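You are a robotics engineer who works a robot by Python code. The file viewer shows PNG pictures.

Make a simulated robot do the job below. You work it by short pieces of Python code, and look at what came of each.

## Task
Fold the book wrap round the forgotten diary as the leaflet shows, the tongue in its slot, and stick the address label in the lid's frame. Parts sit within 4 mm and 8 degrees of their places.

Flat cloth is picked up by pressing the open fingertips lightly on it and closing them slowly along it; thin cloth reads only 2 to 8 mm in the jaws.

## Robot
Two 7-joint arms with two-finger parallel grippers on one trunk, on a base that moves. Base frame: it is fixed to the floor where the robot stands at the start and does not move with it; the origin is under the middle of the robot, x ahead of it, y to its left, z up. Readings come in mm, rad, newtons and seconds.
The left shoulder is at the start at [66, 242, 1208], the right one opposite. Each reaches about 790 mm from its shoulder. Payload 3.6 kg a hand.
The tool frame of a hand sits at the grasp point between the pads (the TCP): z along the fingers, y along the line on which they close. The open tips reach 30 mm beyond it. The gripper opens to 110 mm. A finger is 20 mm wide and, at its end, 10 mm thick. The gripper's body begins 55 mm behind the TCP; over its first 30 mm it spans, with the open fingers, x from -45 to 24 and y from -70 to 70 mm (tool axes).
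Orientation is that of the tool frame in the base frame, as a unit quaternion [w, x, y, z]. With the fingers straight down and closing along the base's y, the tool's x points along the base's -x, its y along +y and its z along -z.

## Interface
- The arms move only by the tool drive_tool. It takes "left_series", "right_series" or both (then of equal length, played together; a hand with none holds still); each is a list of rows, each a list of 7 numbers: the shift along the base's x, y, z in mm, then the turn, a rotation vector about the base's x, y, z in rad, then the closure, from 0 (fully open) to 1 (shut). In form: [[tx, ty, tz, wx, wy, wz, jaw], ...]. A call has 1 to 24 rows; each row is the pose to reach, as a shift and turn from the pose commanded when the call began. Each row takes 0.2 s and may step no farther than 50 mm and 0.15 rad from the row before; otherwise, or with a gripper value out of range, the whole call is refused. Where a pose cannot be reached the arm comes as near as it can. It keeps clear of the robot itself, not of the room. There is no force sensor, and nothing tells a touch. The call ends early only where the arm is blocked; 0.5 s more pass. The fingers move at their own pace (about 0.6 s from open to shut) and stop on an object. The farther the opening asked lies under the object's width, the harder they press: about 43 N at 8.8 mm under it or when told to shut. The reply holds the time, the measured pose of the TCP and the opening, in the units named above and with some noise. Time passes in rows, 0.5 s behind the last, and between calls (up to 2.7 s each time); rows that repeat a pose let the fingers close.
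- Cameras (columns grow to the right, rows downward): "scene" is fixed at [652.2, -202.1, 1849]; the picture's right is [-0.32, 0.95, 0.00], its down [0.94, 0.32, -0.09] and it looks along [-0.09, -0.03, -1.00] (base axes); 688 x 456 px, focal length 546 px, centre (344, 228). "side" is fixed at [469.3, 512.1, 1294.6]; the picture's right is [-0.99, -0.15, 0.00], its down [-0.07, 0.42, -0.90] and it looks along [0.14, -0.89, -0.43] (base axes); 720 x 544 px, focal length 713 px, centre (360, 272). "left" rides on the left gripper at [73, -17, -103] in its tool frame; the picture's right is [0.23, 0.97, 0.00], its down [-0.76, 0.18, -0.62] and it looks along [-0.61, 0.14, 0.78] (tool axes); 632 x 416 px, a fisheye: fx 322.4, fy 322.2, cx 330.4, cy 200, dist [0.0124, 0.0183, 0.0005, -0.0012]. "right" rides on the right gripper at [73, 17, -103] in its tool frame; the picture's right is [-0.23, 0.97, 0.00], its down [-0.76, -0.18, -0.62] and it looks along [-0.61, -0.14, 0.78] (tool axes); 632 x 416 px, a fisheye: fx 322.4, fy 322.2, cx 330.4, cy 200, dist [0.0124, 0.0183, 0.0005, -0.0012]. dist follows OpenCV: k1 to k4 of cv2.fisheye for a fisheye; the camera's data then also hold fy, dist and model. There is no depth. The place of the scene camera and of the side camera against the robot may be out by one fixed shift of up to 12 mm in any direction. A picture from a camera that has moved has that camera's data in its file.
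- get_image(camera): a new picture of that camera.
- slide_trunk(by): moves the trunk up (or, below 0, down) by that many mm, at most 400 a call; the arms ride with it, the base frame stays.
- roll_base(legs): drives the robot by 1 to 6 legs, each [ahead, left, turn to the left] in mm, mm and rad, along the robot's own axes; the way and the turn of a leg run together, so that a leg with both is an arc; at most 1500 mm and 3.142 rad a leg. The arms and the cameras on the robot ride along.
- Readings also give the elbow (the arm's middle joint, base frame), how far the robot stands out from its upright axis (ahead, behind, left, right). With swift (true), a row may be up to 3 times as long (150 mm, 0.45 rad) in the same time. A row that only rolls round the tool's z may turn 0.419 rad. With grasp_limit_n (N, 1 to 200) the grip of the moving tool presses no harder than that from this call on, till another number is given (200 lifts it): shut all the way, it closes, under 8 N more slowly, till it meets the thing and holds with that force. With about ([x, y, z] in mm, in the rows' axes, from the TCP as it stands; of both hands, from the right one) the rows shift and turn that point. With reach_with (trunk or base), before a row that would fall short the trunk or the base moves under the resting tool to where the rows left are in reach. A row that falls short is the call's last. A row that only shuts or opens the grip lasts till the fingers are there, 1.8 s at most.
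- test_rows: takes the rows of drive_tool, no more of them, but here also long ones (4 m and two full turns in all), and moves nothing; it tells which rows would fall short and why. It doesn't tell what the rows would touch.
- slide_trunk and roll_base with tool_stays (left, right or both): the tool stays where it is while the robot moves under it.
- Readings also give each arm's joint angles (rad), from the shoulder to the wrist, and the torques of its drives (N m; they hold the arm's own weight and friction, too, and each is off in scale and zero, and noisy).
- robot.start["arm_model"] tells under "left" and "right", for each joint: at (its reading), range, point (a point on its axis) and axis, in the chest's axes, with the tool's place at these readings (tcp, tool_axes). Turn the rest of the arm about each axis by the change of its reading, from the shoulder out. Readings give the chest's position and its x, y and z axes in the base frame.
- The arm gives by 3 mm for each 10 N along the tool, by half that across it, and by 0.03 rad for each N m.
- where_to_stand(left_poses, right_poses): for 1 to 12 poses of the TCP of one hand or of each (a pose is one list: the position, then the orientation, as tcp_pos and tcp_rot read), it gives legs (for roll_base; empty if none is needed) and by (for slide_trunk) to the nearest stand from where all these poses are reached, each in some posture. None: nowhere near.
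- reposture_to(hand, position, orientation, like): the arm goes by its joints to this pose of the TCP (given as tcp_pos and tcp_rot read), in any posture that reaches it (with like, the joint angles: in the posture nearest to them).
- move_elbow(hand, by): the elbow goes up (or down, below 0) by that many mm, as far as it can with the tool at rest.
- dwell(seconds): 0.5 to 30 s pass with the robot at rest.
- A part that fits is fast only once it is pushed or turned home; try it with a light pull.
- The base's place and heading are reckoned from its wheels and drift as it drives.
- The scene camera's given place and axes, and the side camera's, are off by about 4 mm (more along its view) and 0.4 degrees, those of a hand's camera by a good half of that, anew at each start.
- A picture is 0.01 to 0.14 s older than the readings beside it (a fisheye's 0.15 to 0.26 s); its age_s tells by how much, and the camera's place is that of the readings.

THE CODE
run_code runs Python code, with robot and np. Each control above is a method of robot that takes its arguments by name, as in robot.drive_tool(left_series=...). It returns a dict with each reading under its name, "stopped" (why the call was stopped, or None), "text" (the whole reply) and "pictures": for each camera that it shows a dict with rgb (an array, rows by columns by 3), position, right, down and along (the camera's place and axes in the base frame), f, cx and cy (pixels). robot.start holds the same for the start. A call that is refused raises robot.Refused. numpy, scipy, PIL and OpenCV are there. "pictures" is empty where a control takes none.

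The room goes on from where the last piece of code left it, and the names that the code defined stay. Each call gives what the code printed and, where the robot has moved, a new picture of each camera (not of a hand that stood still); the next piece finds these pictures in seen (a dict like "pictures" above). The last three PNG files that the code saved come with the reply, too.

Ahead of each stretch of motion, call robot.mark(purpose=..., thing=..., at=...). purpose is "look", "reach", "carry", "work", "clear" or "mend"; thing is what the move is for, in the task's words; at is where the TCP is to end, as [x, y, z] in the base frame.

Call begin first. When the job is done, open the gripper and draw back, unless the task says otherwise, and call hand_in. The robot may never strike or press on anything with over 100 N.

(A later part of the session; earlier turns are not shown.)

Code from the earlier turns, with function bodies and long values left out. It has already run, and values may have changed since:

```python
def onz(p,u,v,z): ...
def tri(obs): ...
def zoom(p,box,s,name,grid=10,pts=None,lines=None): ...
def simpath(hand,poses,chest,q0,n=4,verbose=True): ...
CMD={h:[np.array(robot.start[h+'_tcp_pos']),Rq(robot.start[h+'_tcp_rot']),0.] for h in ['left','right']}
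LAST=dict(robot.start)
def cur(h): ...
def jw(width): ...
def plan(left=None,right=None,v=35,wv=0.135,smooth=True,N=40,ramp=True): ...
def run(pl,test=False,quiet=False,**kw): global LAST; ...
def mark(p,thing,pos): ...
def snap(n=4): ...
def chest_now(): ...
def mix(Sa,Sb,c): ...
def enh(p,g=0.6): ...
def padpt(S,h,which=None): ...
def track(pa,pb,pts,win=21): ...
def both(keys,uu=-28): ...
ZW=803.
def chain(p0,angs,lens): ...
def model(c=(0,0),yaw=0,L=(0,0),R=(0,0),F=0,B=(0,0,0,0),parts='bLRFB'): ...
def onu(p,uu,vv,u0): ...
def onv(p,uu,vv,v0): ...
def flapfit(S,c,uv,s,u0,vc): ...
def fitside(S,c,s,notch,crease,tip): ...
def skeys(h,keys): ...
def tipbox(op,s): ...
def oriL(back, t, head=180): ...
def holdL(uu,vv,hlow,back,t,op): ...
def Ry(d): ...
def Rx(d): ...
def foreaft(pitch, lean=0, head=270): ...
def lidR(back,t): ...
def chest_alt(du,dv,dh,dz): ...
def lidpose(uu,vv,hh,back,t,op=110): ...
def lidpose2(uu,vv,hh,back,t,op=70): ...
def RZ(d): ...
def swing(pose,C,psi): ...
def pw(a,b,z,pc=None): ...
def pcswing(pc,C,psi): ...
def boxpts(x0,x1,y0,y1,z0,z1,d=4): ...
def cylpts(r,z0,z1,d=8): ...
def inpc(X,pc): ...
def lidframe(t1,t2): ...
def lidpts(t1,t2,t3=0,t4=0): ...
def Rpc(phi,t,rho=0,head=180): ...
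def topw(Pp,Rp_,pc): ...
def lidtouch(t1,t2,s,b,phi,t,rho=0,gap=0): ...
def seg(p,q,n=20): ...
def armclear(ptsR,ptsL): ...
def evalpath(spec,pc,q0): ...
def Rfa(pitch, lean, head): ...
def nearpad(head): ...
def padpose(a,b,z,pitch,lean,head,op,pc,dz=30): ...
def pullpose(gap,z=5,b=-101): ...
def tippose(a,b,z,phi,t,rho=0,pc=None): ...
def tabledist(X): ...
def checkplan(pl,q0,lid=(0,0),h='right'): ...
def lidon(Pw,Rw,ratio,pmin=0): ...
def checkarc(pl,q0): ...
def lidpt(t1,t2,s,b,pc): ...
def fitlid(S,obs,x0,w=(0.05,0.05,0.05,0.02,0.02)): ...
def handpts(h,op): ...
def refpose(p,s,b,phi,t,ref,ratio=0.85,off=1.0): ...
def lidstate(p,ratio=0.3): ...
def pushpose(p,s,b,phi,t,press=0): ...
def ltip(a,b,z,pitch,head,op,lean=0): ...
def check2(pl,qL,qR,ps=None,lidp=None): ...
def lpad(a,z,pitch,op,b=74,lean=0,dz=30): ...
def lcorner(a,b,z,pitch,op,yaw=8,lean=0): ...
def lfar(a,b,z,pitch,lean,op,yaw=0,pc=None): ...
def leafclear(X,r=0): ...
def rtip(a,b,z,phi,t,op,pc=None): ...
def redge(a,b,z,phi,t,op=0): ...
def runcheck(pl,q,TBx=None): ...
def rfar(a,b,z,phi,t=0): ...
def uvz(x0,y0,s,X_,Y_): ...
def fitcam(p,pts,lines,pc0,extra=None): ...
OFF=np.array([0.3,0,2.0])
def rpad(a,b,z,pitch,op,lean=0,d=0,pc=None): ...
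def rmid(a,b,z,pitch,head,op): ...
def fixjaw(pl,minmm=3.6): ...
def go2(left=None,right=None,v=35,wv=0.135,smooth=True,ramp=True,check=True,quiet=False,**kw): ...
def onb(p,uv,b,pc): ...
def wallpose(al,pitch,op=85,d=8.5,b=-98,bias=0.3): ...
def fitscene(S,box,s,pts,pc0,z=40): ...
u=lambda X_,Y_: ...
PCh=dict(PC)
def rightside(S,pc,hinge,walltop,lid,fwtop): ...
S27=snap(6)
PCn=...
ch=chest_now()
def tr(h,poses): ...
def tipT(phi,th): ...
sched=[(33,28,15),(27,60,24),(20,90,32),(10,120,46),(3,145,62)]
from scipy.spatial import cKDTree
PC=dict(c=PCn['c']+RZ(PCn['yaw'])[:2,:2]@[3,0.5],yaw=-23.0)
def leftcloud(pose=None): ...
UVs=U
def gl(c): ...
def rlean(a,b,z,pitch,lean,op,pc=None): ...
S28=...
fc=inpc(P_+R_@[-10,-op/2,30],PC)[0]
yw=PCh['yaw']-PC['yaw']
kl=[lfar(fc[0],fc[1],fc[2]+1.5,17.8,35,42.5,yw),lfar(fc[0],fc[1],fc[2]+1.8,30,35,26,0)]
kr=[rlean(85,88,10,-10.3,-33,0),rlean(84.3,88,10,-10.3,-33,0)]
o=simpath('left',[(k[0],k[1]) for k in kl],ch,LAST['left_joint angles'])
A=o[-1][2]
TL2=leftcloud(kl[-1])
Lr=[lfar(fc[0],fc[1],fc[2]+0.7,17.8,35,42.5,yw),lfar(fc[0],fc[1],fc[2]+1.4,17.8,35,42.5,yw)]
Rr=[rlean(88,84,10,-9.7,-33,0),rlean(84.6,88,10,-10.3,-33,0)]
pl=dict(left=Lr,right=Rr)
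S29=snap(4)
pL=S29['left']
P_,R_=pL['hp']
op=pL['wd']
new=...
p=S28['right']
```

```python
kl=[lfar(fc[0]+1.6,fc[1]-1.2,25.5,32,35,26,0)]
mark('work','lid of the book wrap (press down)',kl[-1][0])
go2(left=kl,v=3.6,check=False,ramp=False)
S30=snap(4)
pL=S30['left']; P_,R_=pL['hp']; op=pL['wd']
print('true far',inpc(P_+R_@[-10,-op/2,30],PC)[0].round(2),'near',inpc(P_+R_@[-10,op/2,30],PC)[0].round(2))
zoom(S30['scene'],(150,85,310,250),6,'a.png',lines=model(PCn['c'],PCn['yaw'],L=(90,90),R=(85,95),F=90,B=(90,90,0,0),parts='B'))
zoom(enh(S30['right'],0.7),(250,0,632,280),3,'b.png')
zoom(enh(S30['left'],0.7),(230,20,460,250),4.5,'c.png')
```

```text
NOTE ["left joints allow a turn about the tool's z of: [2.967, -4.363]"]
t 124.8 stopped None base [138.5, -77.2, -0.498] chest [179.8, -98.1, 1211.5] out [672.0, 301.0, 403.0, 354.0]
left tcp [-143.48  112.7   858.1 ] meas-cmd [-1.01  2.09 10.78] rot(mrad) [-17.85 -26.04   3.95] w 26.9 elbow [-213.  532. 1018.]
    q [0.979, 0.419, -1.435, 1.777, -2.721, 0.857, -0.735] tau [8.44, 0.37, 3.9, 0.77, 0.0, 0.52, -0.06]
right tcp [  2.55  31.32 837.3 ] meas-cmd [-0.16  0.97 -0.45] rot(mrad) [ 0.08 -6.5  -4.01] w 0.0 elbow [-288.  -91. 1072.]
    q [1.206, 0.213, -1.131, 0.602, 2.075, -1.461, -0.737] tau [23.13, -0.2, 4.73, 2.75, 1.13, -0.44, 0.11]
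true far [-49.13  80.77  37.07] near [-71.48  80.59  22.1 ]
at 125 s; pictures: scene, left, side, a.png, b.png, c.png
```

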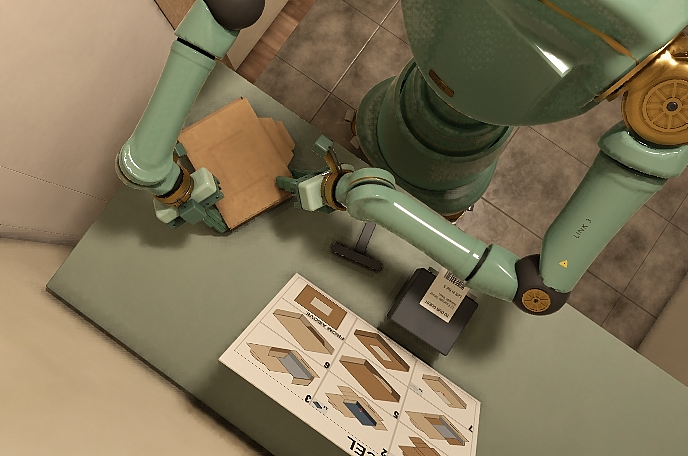

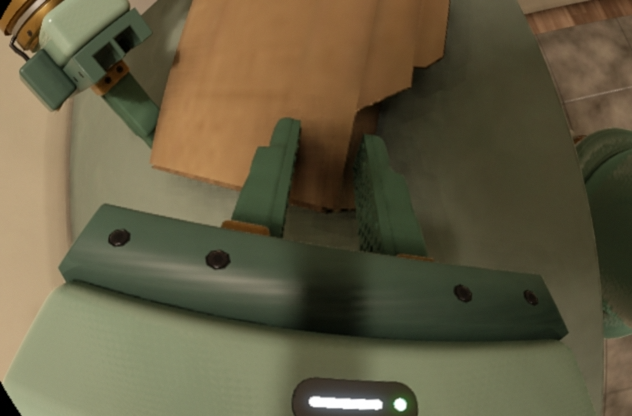

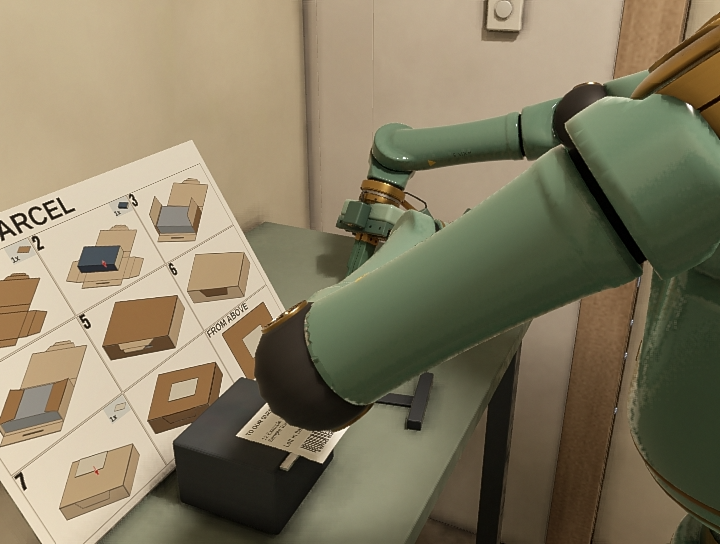

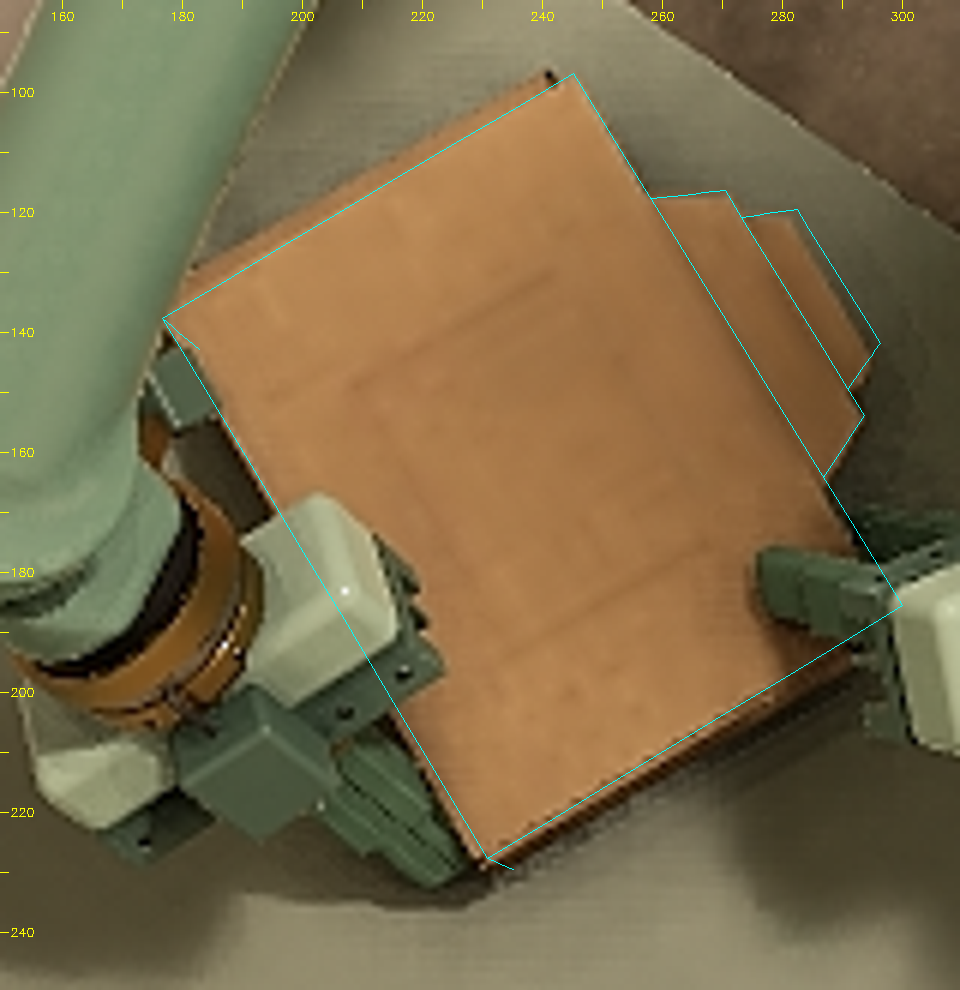

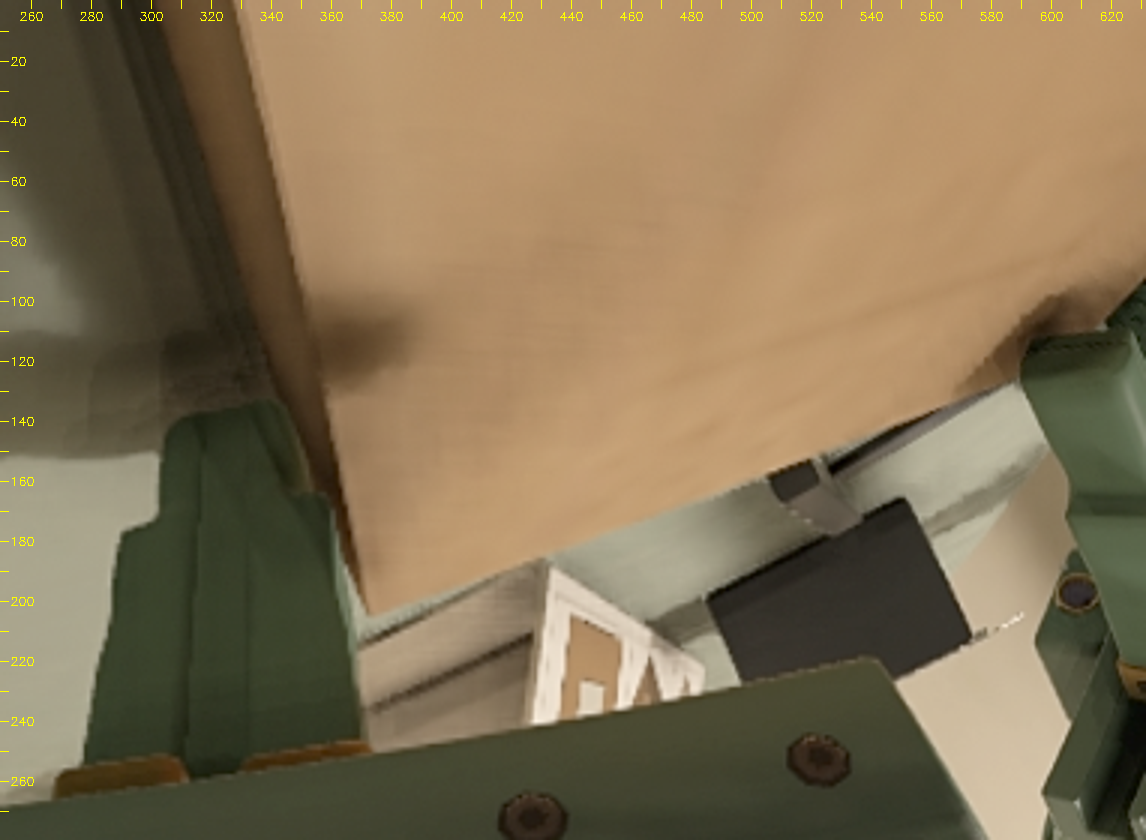

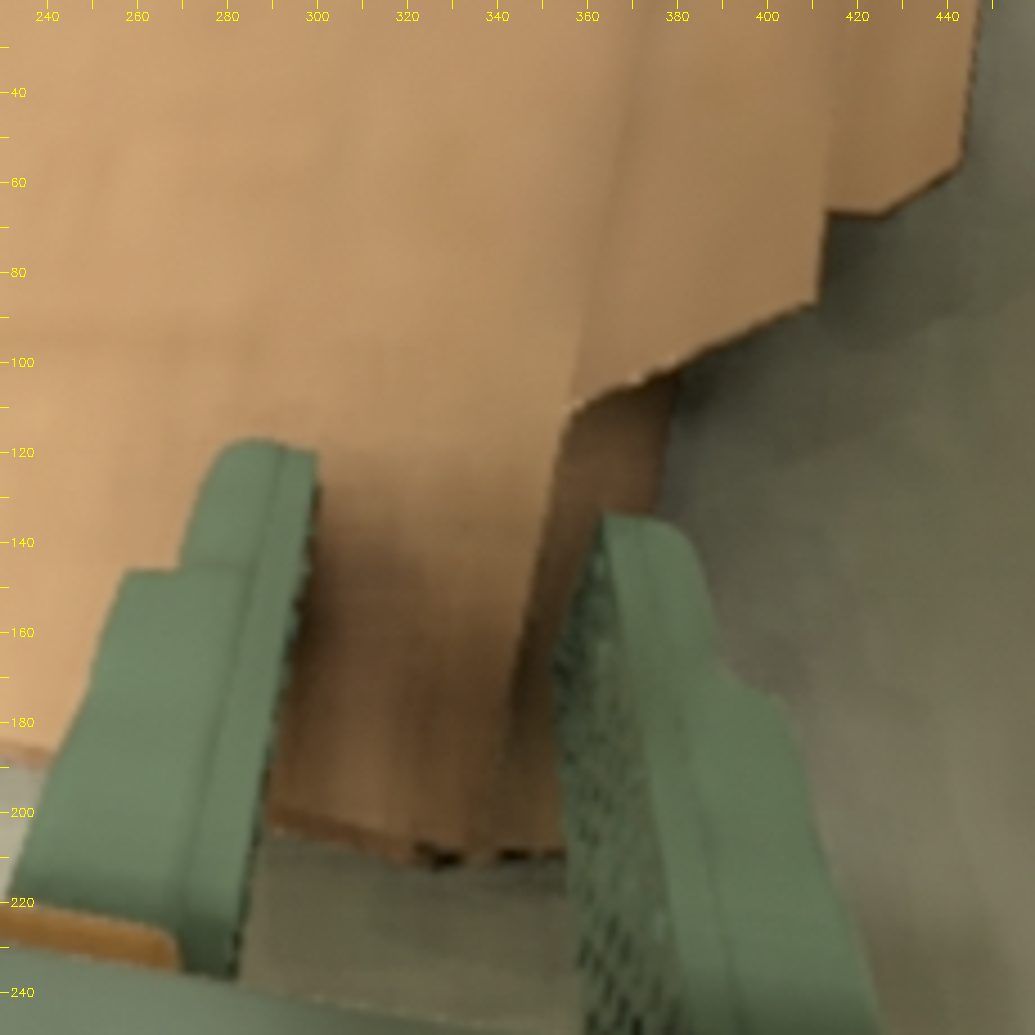

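```python
ch=chest_now(); TL=leftcloud()
TB=cKDTree(np.vstack([boxpts(-74,76,-104,102,-1,38,2.5),lidpts(90,90)-[0,0,2]]))
ks=[rlean(90,80,32,-10,-32,0),rlean(78,55,66,-6,-27,0),rlean(-5,10,72,6,-12,40),rpad(-110,0,50,15,85)]
pl=fixjaw(plan(right=ks,v=[24,36,42,34]))
q=runcheck(pl,np.array(LAST['right_joint angles']))
ok=run(pl,test=True)
```

```text
op 0 [88. 84. 21.] f-box 1.9 b-box 39 table 15 67 L 87 0.0 [ 1.22  0.23 -1.14  0.62  2.08 -1.49 -0.71] [-290.  -93. 1078.] [  -9.  -79. 1007.]
op 0 [90. 71. 47.] f-box 6.2 b-box 71 table 41 99 L 91 0.0 [ 1.25  0.32 -1.17  0.81  2.06 -1.51 -0.58] [-298. -120. 1087.] [ -15.  -83. 1038.]
op 0 [75. 53. 67.] f-box 24.3 b-box 95 table 63 128 L 84 0.0 [ 1.26  0.46 -1.22  1.1   1.99 -1.51 -0.4 ] [-316. -157. 1094.] [ -39.  -76. 1067.]
op 19 [44. 36. 70.] f-box 28.7 b-box 104 table 68 143 L 65 0.0 [ 1.25  0.58 -1.28  1.41  1.84 -1.5  -0.18] [-338. -188. 1098.] [ -82.  -54. 1080.]
op 34 [ 7. 17. 72.] f-box 29.5 b-box 105 table 69 144 L 53 0.0 [ 1.25  0.68 -1.34  1.68  1.71 -1.54  0.03] [-358. -210. 1103.] [-130.  -32. 1087.]
op 52 [-24.   3.  71.] f-box 26.0 b-box 103 table 65 141 L 35 0.0 [ 1.26  0.72 -1.41  1.87  1.6  -1.63  0.24] [-367. -220. 1107.] [-171.   -7. 1089.]
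op 74 [-55.  -1.  64.] f-box 16.0 b-box 97 table 55 131 L 27 0.0 [ 1.27  0.7  -1.49  2.01  1.52 -1.76  0.48] [-363. -215. 1105.] [-207.   28. 1081.]
op 85 [-69.  -0.  59.] f-box 9.6 b-box 95 table 47 124 L 21 0.0 [ 1.27  0.67 -1.55  2.05  1.49 -1.84  0.61] [-356. -208. 1102.] [-224.   49. 1074.]
test 8 rows: every row is in reach
at 125 s; pictures: scene, side
```

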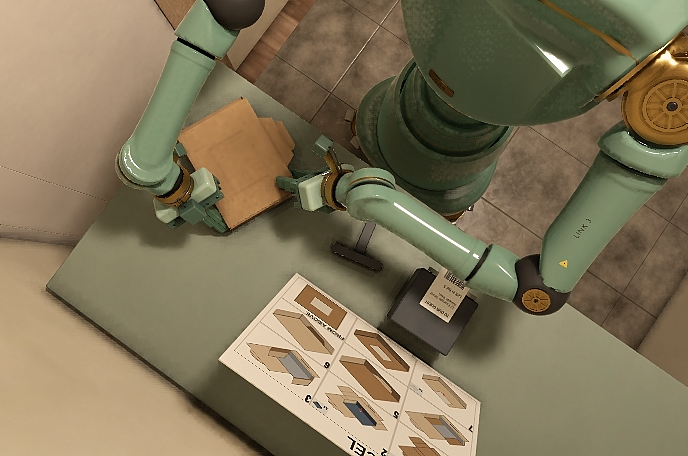

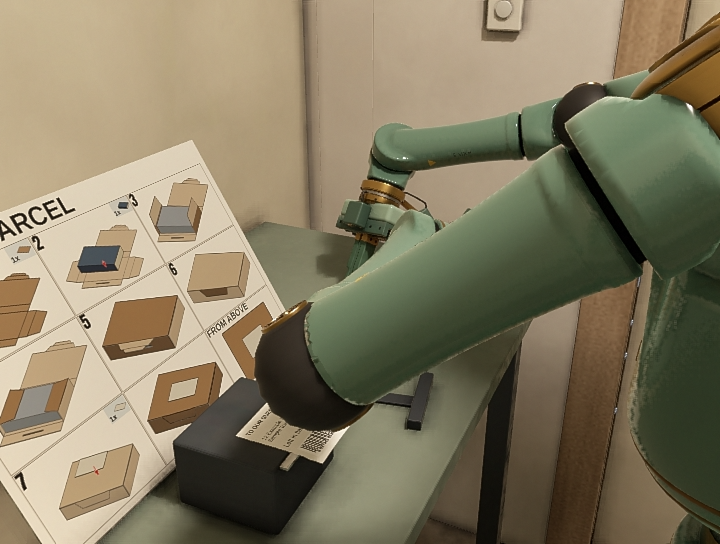

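```python
def rc(a,b,z,pitch,op=85,lean=-25,d=0,pc=None):
    R_=Rfa(pitch,lean,270); p_=np.radians(pitch)
    C=np.array([a,b,z])+d*np.array([np.sin(p_),0,-np.cos(p_)])-OFF
    return (*topw(C-R_@[10,op/2,30],R_,pc or PC),jw(op))
ks=[rlean(91,80,32,-10,-32,0),rlean(78,55,66,-6,-30,0),rlean(-5,14,74,6,-27,40),rc(-111,-5,50,15)]
pl=fixjaw(plan(right=ks,v=[22,36,42,34]))
q=runcheck(pl,np.array(LAST['right_joint angles']))
if run(pl,test=True):
    mark('reach','tongue of the book wrap',ks[-1][0]); run(pl)
    S31=snap(6)
    pL=S31['left']; P_,R_=pL['hp']; op=pL['wd']
    print('true far',inpc(P_+R_@[-10,-op/2,30],PC)[0].round(2),'near',inpc(P_+R_@[-10,op/2,30],PC)[0].round(2))
    zoom(mix(S30,S31,'left'),(230,20,460,250),4,'a.png')
    zoom(enh(S31['right'],0.7),(280,20,500,240),5,'b.png')
    zoom(enh(S31['left'],0.7),(330,0,470,140),7,'c.png')
```

```text
op 0 [88. 85. 20.] f-box 2.5 b-box 38 table 14 66 L 87 0.0 [ 1.22  0.22 -1.13  0.6   2.08 -1.49 -0.72] [-289.  -90. 1079.] [  -9.  -79. 1005.]
op 0 [91. 73. 43.] f-box 5.0 b-box 64 table 38 93 L 92 0.0 [ 1.24  0.3  -1.15  0.77  2.07 -1.5  -0.61] [-296. -116. 1085.] [ -13.  -85. 1032.]
op 0 [77. 54. 66.] f-box 23.5 b-box 89 table 62 122 L 89 0.0 [ 1.23  0.47 -1.18  1.08  2.02 -1.48 -0.47] [-321. -159. 1088.] [ -41.  -89. 1059.]
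op 20 [43. 37. 72.] f-box 28.7 b-box 97 table 68 136 L 77 0.0 [ 1.17  0.63 -1.19  1.44  1.86 -1.38 -0.33] [-358. -200. 1084.] [ -95.  -80. 1068.]
op 34 [ 7. 20. 74.] f-box 29.2 b-box 95 table 68 134 L 57 0.0 [ 1.11  0.77 -1.2   1.7   1.72 -1.32 -0.21] [-391. -227. 1084.] [-147.  -73. 1071.]
op 53 [-25.   7.  73.] f-box 25.2 b-box 91 table 64 128 L 58 0.0 [ 1.05  0.86 -1.21  1.91  1.56 -1.28 -0.09] [-419. -244. 1083.] [-193.  -63. 1071.]
op 74 [-56.   3.  68.] f-box 15.8 b-box 88 table 54 118 L 59 0.0 [ 0.98  0.91 -1.22  2.08  1.37 -1.27  0.03] [-439. -251. 1078.] [-235.  -46. 1064.]
op 85 [-71.   4.  63.] f-box 9.9 b-box 86 table 47 112 L 58 0.0 [ 0.94  0.92 -1.23  2.14  1.27 -1.28  0.1 ] [-446. -252. 1073.] [-255.  -35. 1059.]
test 8 rows: every row is in reach
NOTE ["right joints allow a turn about the tool's z of: [2.967, -3.142]"]
t 126.8 stopped None base [138.5, -77.2, -0.498] chest [179.5, -96.8, 1210.7] out [487.0, 301.0, 403.0, 545.0]
left tcp [-143.52  112.48  858.  ] meas-cmd [-1.05  1.87 10.68] rot(mrad) [-19.02 -28.55   5.61] w 27.2 elbow [-217.  534. 1016.]
    q [0.976, 0.417, -1.433, 1.773, -2.723, 0.853, -0.735] tau [8.18, 0.82, 3.67, 1.03, -0.07, 0.55, 0.02]
right tcp [-184.49   21.44  894.5 ] meas-cmd [-1.66 -0.45  2.16] rot(mrad) [ 6.08 -1.46  1.38] w 85.0 elbow [-443. -259. 1082.]
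    q [1.016, 0.941, -1.304, 2.15, 1.267, -1.234, 0.115] tau [15.09, 3.59, 8.88, 2.36, -0.1, 0.27, 0.05]
true far [-48.91  80.6   37.14] near [-71.47  80.38  21.95]
at 127 s; pictures: scene, right, side, a.png, b.png, c.png
```

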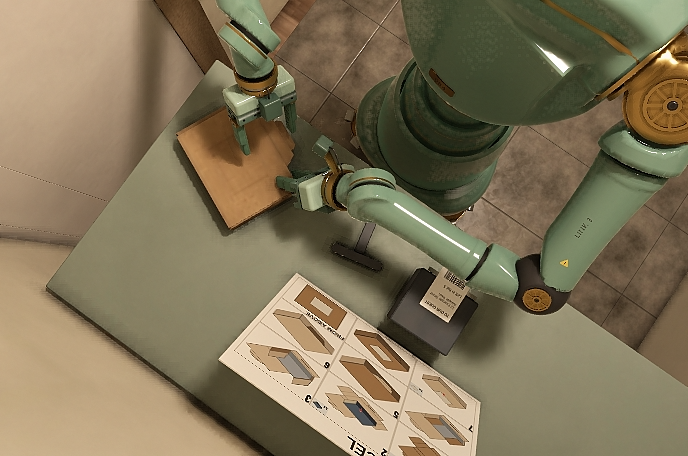

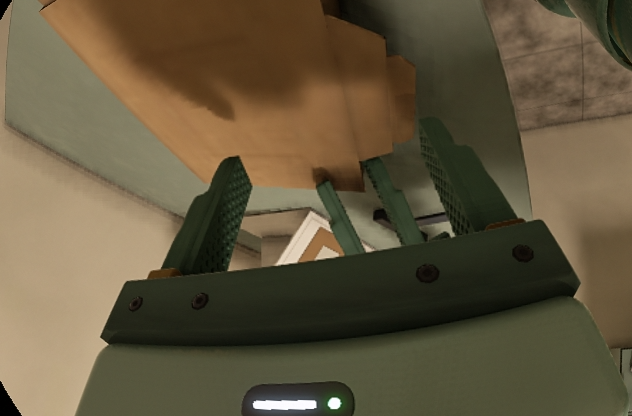

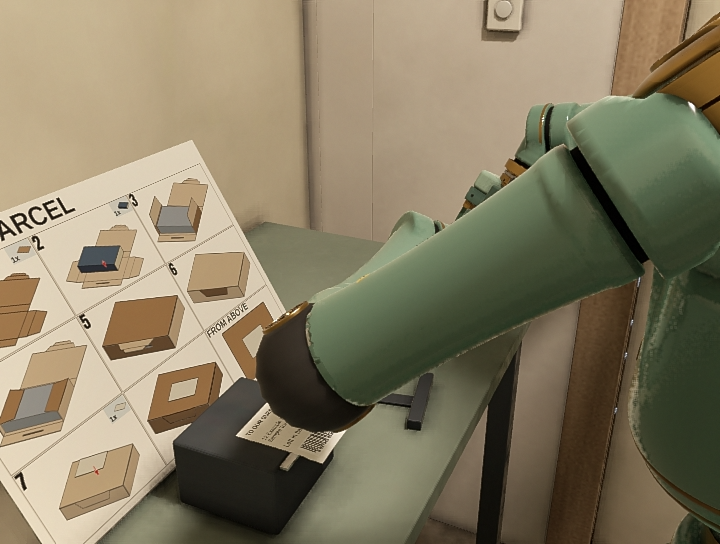

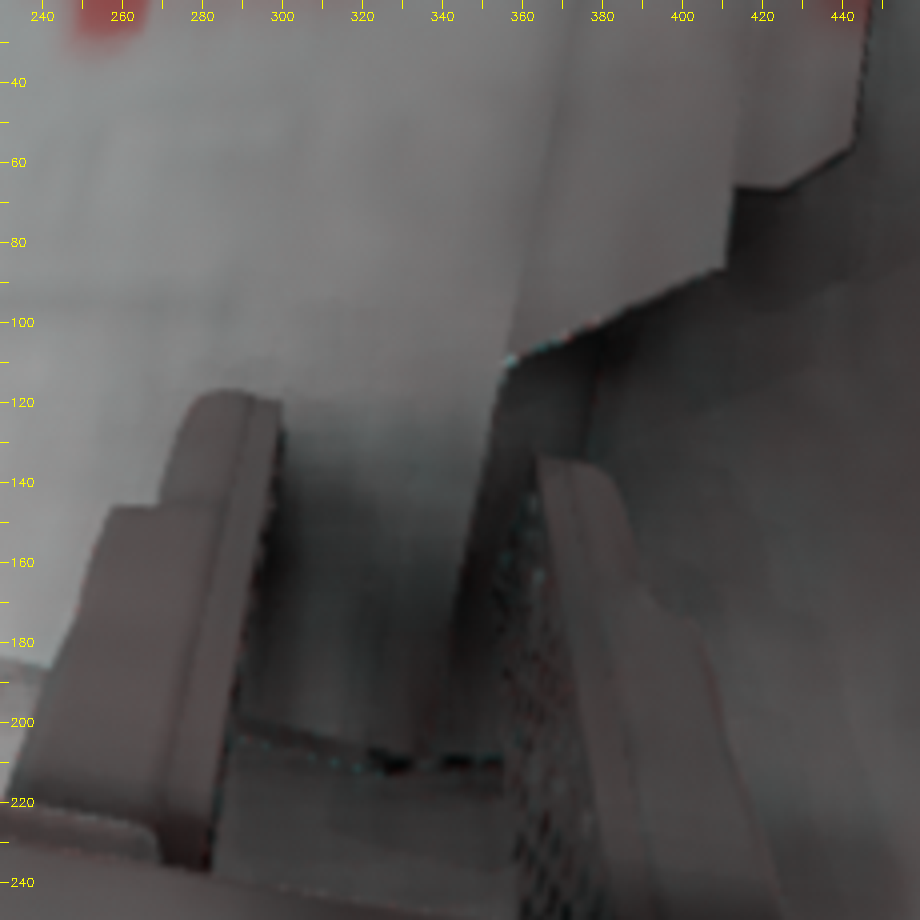

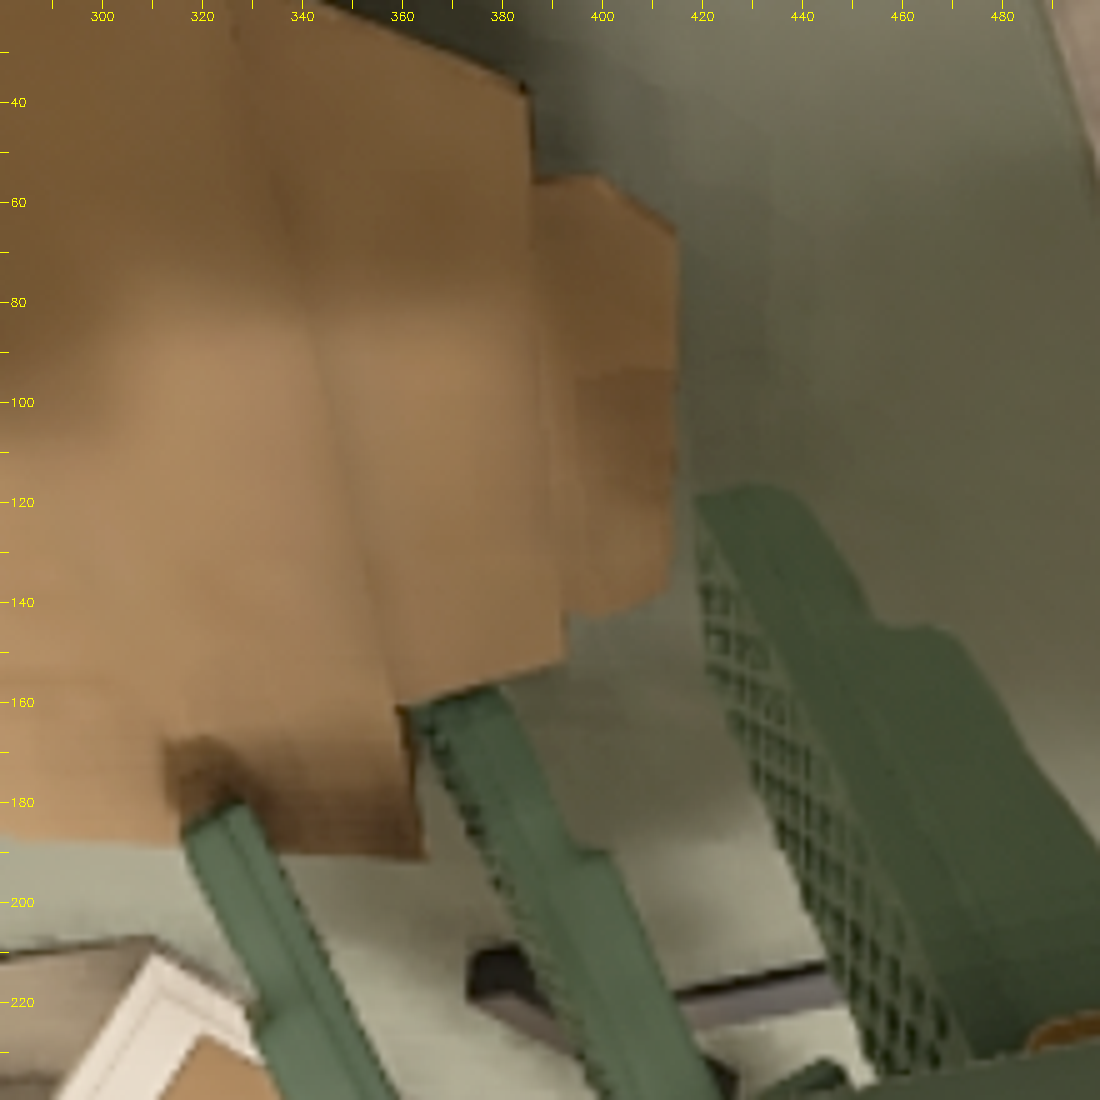

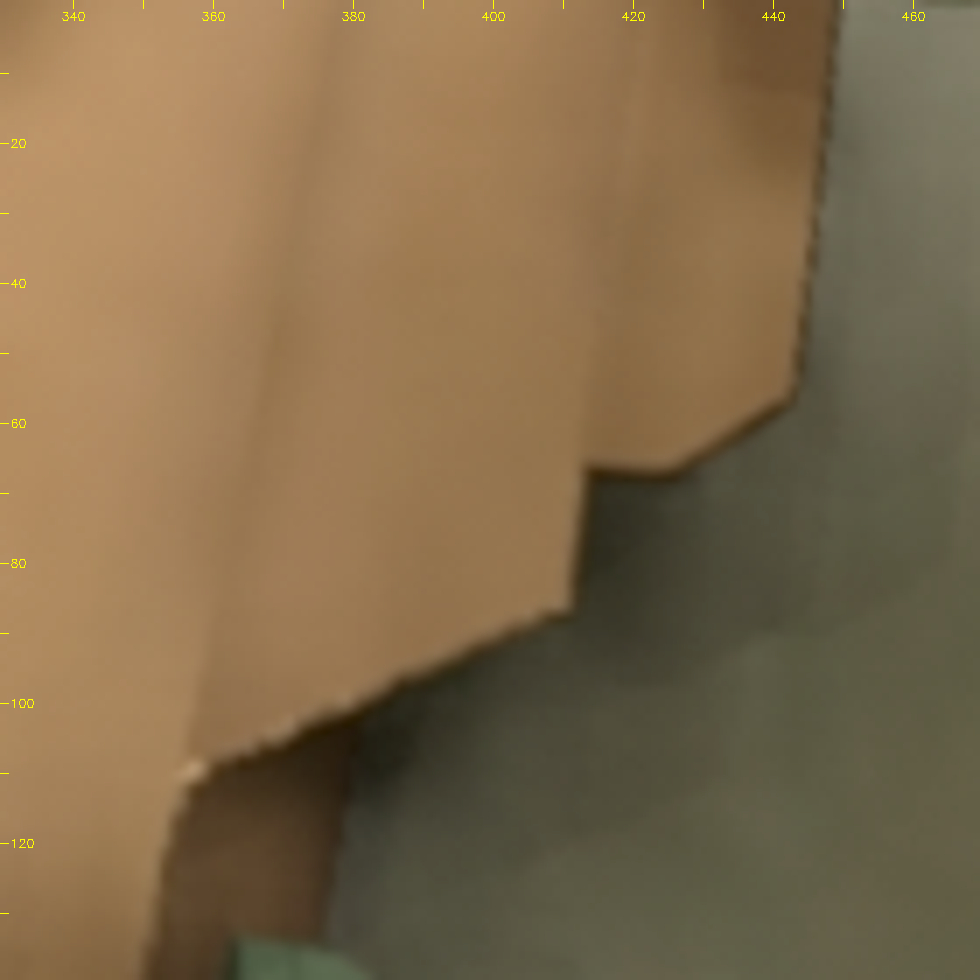

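```python
pL,pR=S31['left'],S31['right']
print('camL',inpc(pL['position'],PC).round(1),'camR',inpc(pR['position'],PC).round(1))
Lp=dict(root=(185,783),lipend=(570,607),troot=(588,465),tsh=(672,470),ttip=(795,393))
Rp=dict(root=(397,705),lipend=(565,660),troot=(566,614),tsh=(612,618),ttip=(668,592))
for k_ in Lp:
    X=tri([(pL,*uvz(330,0,7,*Lp[k_])),(pR,*uvz(280,20,5,*Rp[k_]))])
    X0=X[0] if isinstance(X,tuple) else X
    print(k_,inpc(X0,PC)[0].round(1),X[1] if isinstance(X,tuple) else '')
for k_,XY in dict(lipend=(527,95),troot=(533,185),tsh=(600,180),ttip=(678,238)).items():
    print('R',k_,inpc(onz(pR,*uvz(280,20,5,*XY),ZW+37.5),PC)[0].round(1),'L',inpc(onz(pR,*uvz(280,20,5,*Rp[k_]),ZW+37.5),PC)[0].round(1))
P_,R_=pR['hp']; print('near corner true',inpc(P_+R_@[10,42.5,30],PC).round(1))
zoom(enh(pR,0.6),(300,0,440,90),7,'a.png')
zoom(enh(pL,0.7),(200,0,632,200),2.5,'b.png')
```

```text
camL [[-133.1   90.   164. ]] camR [[-110.9 -120.8  144. ]]
root [-75.2  55.7  35.8] [array([0.9, 0.1]), array([-0.6,  0.2])]
lipend [-98.   42.3  36.5] [array([-0., -0.]), array([ 0., -0.])]
troot [-98.1  32.7  36.6] [array([0.8, 0.1]), array([-0.6,  0.1])]
tsh [-103.4   32.8   36.8] [array([0.8, 0.1]), array([-0.6,  0.1])]
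ttip [-110.1   27.    36.9] [array([0.1, 0. ]), array([-0.1,  0. ])]
R lipend [-99.  -41.3  37.5] L [-98.1  40.8  37.5]
R troot [-98.8 -31.8  37.5] L [-98.6  31.3  37.5]
R tsh [-104.4  -32.3   37.5] L [-103.8   31.7   37.5]
R ttip [-110.8  -25.9   37.5] L [-110.1   26.2   37.5]
near corner true [[-111.8   -6.    49.8]]
at 127 s; pictures: a.png, b.png
```

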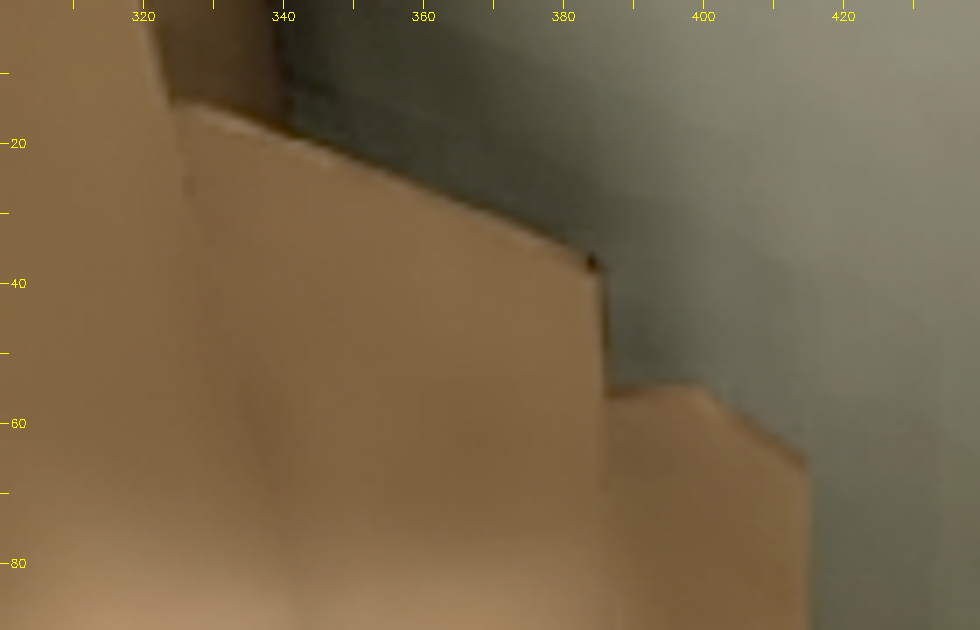

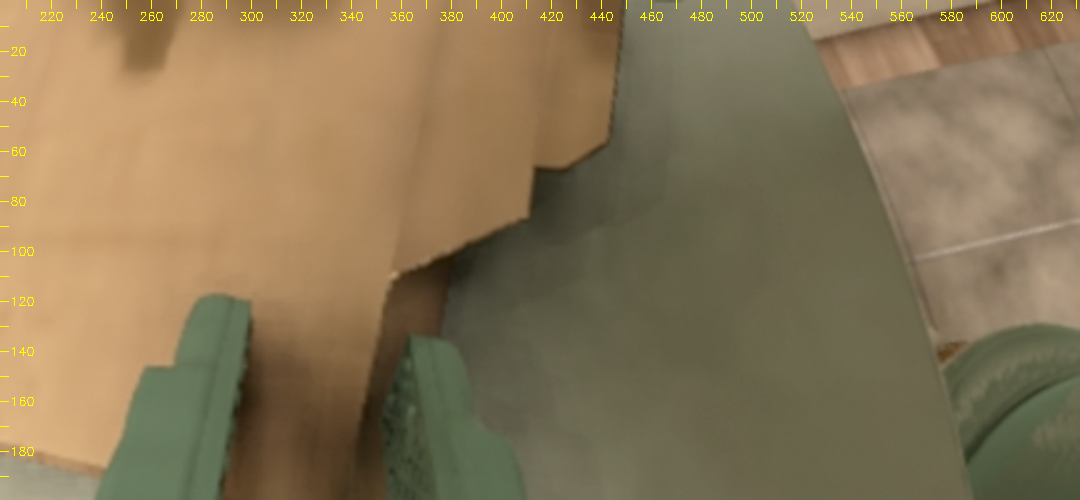

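```python
HH=np.array([-75.8,35.9]); L1,L2=22.3,12.1
def dirv(d): d=np.radians(d); return np.array([-np.cos(d),-np.sin(d)])
def KT(phi,th,Hh=None):
    Hh=HH if Hh is None else Hh; K=Hh+L1*dirv(phi); return K,K+L2*dirv(phi+th)
def tipC(phi,th): return KT(phi,th)[1]+0.9*dirv(phi+th-90)
def rt(az,pitch,d=0,op=110,lean=-25,b=-5,off=(-0.5,-1,1.5)):
    R_=Rfa(pitch,lean,270); p_=np.radians(pitch)
    C=np.array([az[0],b,az[1]])+(d+0.7)*np.array([np.sin(p_),0,-np.cos(p_)])-np.array(off)
    return (*topw(C-R_@[10,op/2,30],R_,PC),jw(op))
def show(pl):
    for P_,R_,j in pl['right']:
        op=110*(1-j); c=inpc(P_+R_@[10,op/2,30],PC)[0]; n=(RZ(PC['yaw']).T@R_)@[0,-1,0]; F,B=handpts('right',op)
        print('op %.0f'%op,'corner',c.round(1),'pitch %.1f'%np.degrees(np.arctan2(n[2],n[0])),'D %.1f'%((HH-c[[0,2]])@n[[0,2]]),'far',inpc(P_+R_@[10,-op/2,30],PC)[0].round(1),'low %.1f'%inpc(P_+F@R_.T,PC)[:,2].min(),'body %.0f'%tabledist(P_+B@R_.T),'L %.0f'%TL.query(P_+np.vstack([F,B])@R_.T)[0].min())
so=HH+34.2*dirv(49)
k1=[rt((-106.5,41),19),rt(HH+30.5*dirv(22),21),rt(so,21),rt(so,21.5,6.5),rt(tipC(33,45),23,7.5),rt(tipC(25,72),26,7.5)]
pl=fixjaw(plan(right=k1,v=[12,14,12,8,6,6],ramp=False,smooth=True)); show(pl); run(pl,test=True)
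for p_,t_ in [(40,22),(33,45),(25,72),(15,100),(5,120),(-3,138)]: print(p_,t_,tipC(p_,t_).round(1),np.linalg.norm(KT(p_,t_)[1]-HH).round(1))
```

```text
op 100 corner [-105.6   -4.2   43.4] pitch 17.3 D 26.2 far [-10.5  -4.2  73.1] low 40.6 body 107 L 59
op 110 corner [-104.4   -4.    30.1] pitch 20.2 D 28.8 far [-1.1 -4.  68. ] low 26.8 body 93 L 58
op 110 corner [-102.1   -4.    17.6] pitch 21.0 D 31.1 far [ 0.6 -4.  57. ] low 14.2 body 80 L 54
op 110 corner [-97.4  -4.    7.7] pitch 21.0 D 30.3 far [ 5.3 -4.  47.2] low 4.3 body 70 L 52
op 110 corner [-94.6  -4.    2.3] pitch 22.4 D 30.2 far [ 7.1 -4.  44.3] low -1.3 body 63 L 51
op 110 corner [-91.3  -4.    5.5] pitch 26.0 D 27.3 far [ 7.5 -4.  53.7] low 1.3 body 64 L 50
test 6 rows: every row is in reach
40 22 [-99.4  11.3] 33.8
33 45 [-97.9  12.1] 32.0
25 72 [-95.4  14.4] 28.5
15 100 [-93.   18.8] 23.5
5 120 [-91.8  23.5] 19.3
-3 138 [-90.1  27.9] 15.6
at 127 s; pictures: scene, side
```

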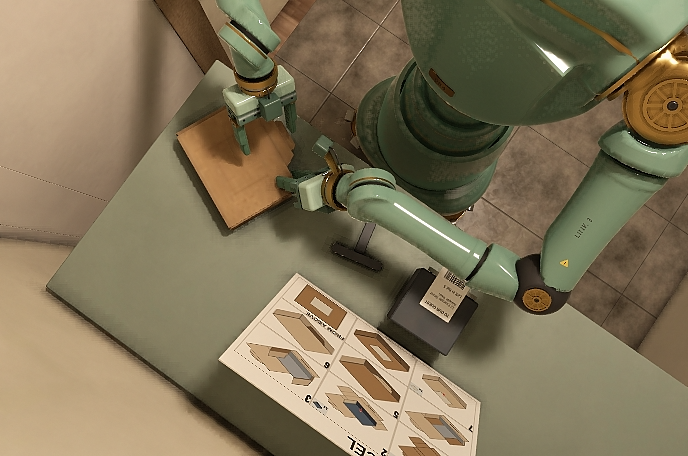

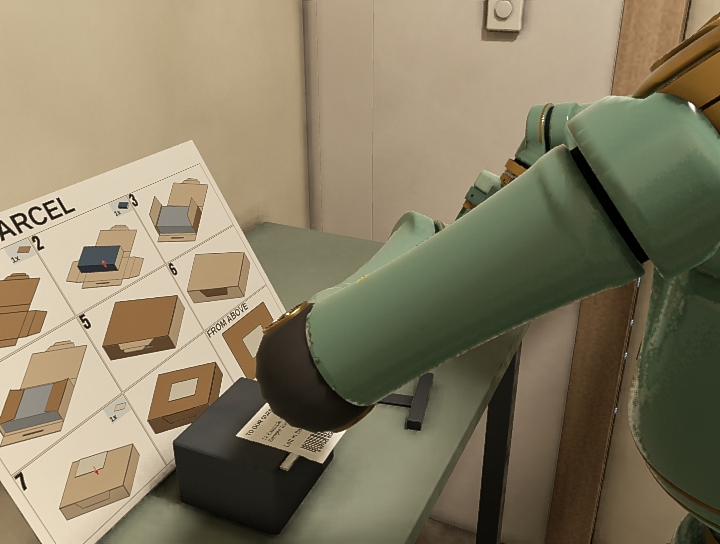

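```python
rows=[rt((-106.5,43),18,op=100),rt(HH+30.5*dirv(12),20),rt(HH+31.0*dirv(32),21),rt(so,21),rt(so,21.5,5.5),rt(tipC(37,33),22.5,6.5),rt(tipC(31,54),24,7),rt(tipC(25,72),26,7)]
pl=dict(right=rows); show(pl)
mark('work','tongue of the book wrap',rows[-1][0]); run(pl)
def prof(phi,th,Hh=None):
    Hh=HH if Hh is None else Hh; K,T=KT(phi,th,Hh); Sh=K+5.4*dirv(phi+th); Q=lambda X,b:pw(X[0],b,X[1])
    return [[Q(Hh,55),Q(K,42),Q(K,-42),Q(Hh,-55),Q(Hh,55)],[Q(K,32.3),Q(Sh,32.3),Q(T,26.3),Q(T,-26.3),Q(Sh,-32.3),Q(K,-32.3)]]
S32=snap(6)
P_,R_=S32['right']['hp']; print('corner true',inpc(P_+R_@[10,S32['right']['wd']/2,30],PC).round(1))
zoom(enh(S32['right'],0.6),(320,30,520,230),5,'a.png',lines=prof(25,72))
zoom(enh(S32['right'],0.6),(320,30,520,230),5,'b.png')
zoom(enh(S32['left'],0.7),(310,0,470,160),6,'c.png',lines=prof(25,72))
```

```text
op 100 corner [-105.8   -4.    40.8] pitch 18.0 D 27.0 far [-10.7  -4.   71.7] low 37.9 body 104 L 59
op 110 corner [-104.9   -4.    27.4] pitch 20.0 D 30.2 far [-1.5 -4.  65. ] low 24.2 body 90 L 58
op 110 corner [-101.3   -4.    17.3] pitch 21.0 D 30.5 far [ 1.4 -4.  56.7] low 13.9 body 79 L 54
op 110 corner [-97.5  -4.    7.9] pitch 21.0 D 30.3 far [ 5.2 -4.  47.4] low 4.5 body 70 L 52
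op 110 corner [-95.5  -4.    2.8] pitch 21.5 D 30.4 far [ 6.9 -4.  43.1] low -0.7 body 64 L 51
op 110 corner [-95.3  -4.    3.3] pitch 22.5 D 30.5 far [ 6.3 -4.  45.4] low -0.4 body 64 L 51
op 110 corner [-93.2  -4.    3.9] pitch 24.0 D 28.9 far [ 7.3 -4.  48.6] low 0.0 body 64 L 51
op 110 corner [-91.6  -4.    5.9] pitch 26.0 D 27.3 far [ 7.3 -4.  54.2] low 1.8 body 64 L 50
NOTE ["right joints allow a turn about the tool's z of: [3.665, -4.014]"]
t 128.8 stopped None base [138.6, -77.3, -0.498] chest [179.7, -97.1, 1210.7] out [520.0, 301.0, 402.0, 537.0]
left tcp [-142.2  111.2  857.2] meas-cmd [0.27 0.59 9.88] rot(mrad) [-21.72 -34.92   3.13] w 27.3 elbow [-217.  534. 1016.]
    q [0.976, 0.415, -1.433, 1.768, -2.724, 0.848, -0.737] tau [6.55, 0.52, 2.88, 1.28, 0.48, 0.88, 0.14]
right tcp [-163.34   15.94  862.4 ] meas-cmd [-1.61  1.91  1.12] rot(mrad) [-0.27 10.46  2.9 ] w 110.0 elbow [-452. -247. 1060.]
    q [0.897, 0.901, -1.302, 2.091, 0.923, -1.129, 0.101] tau [16.87, 4.56, 11.31, 1.91, -1.35, 0.03, 0.03]
corner true [[-93.5  -3.9   6.7]]
at 129 s; pictures: scene, right, side, a.png, b.png, c.png
```

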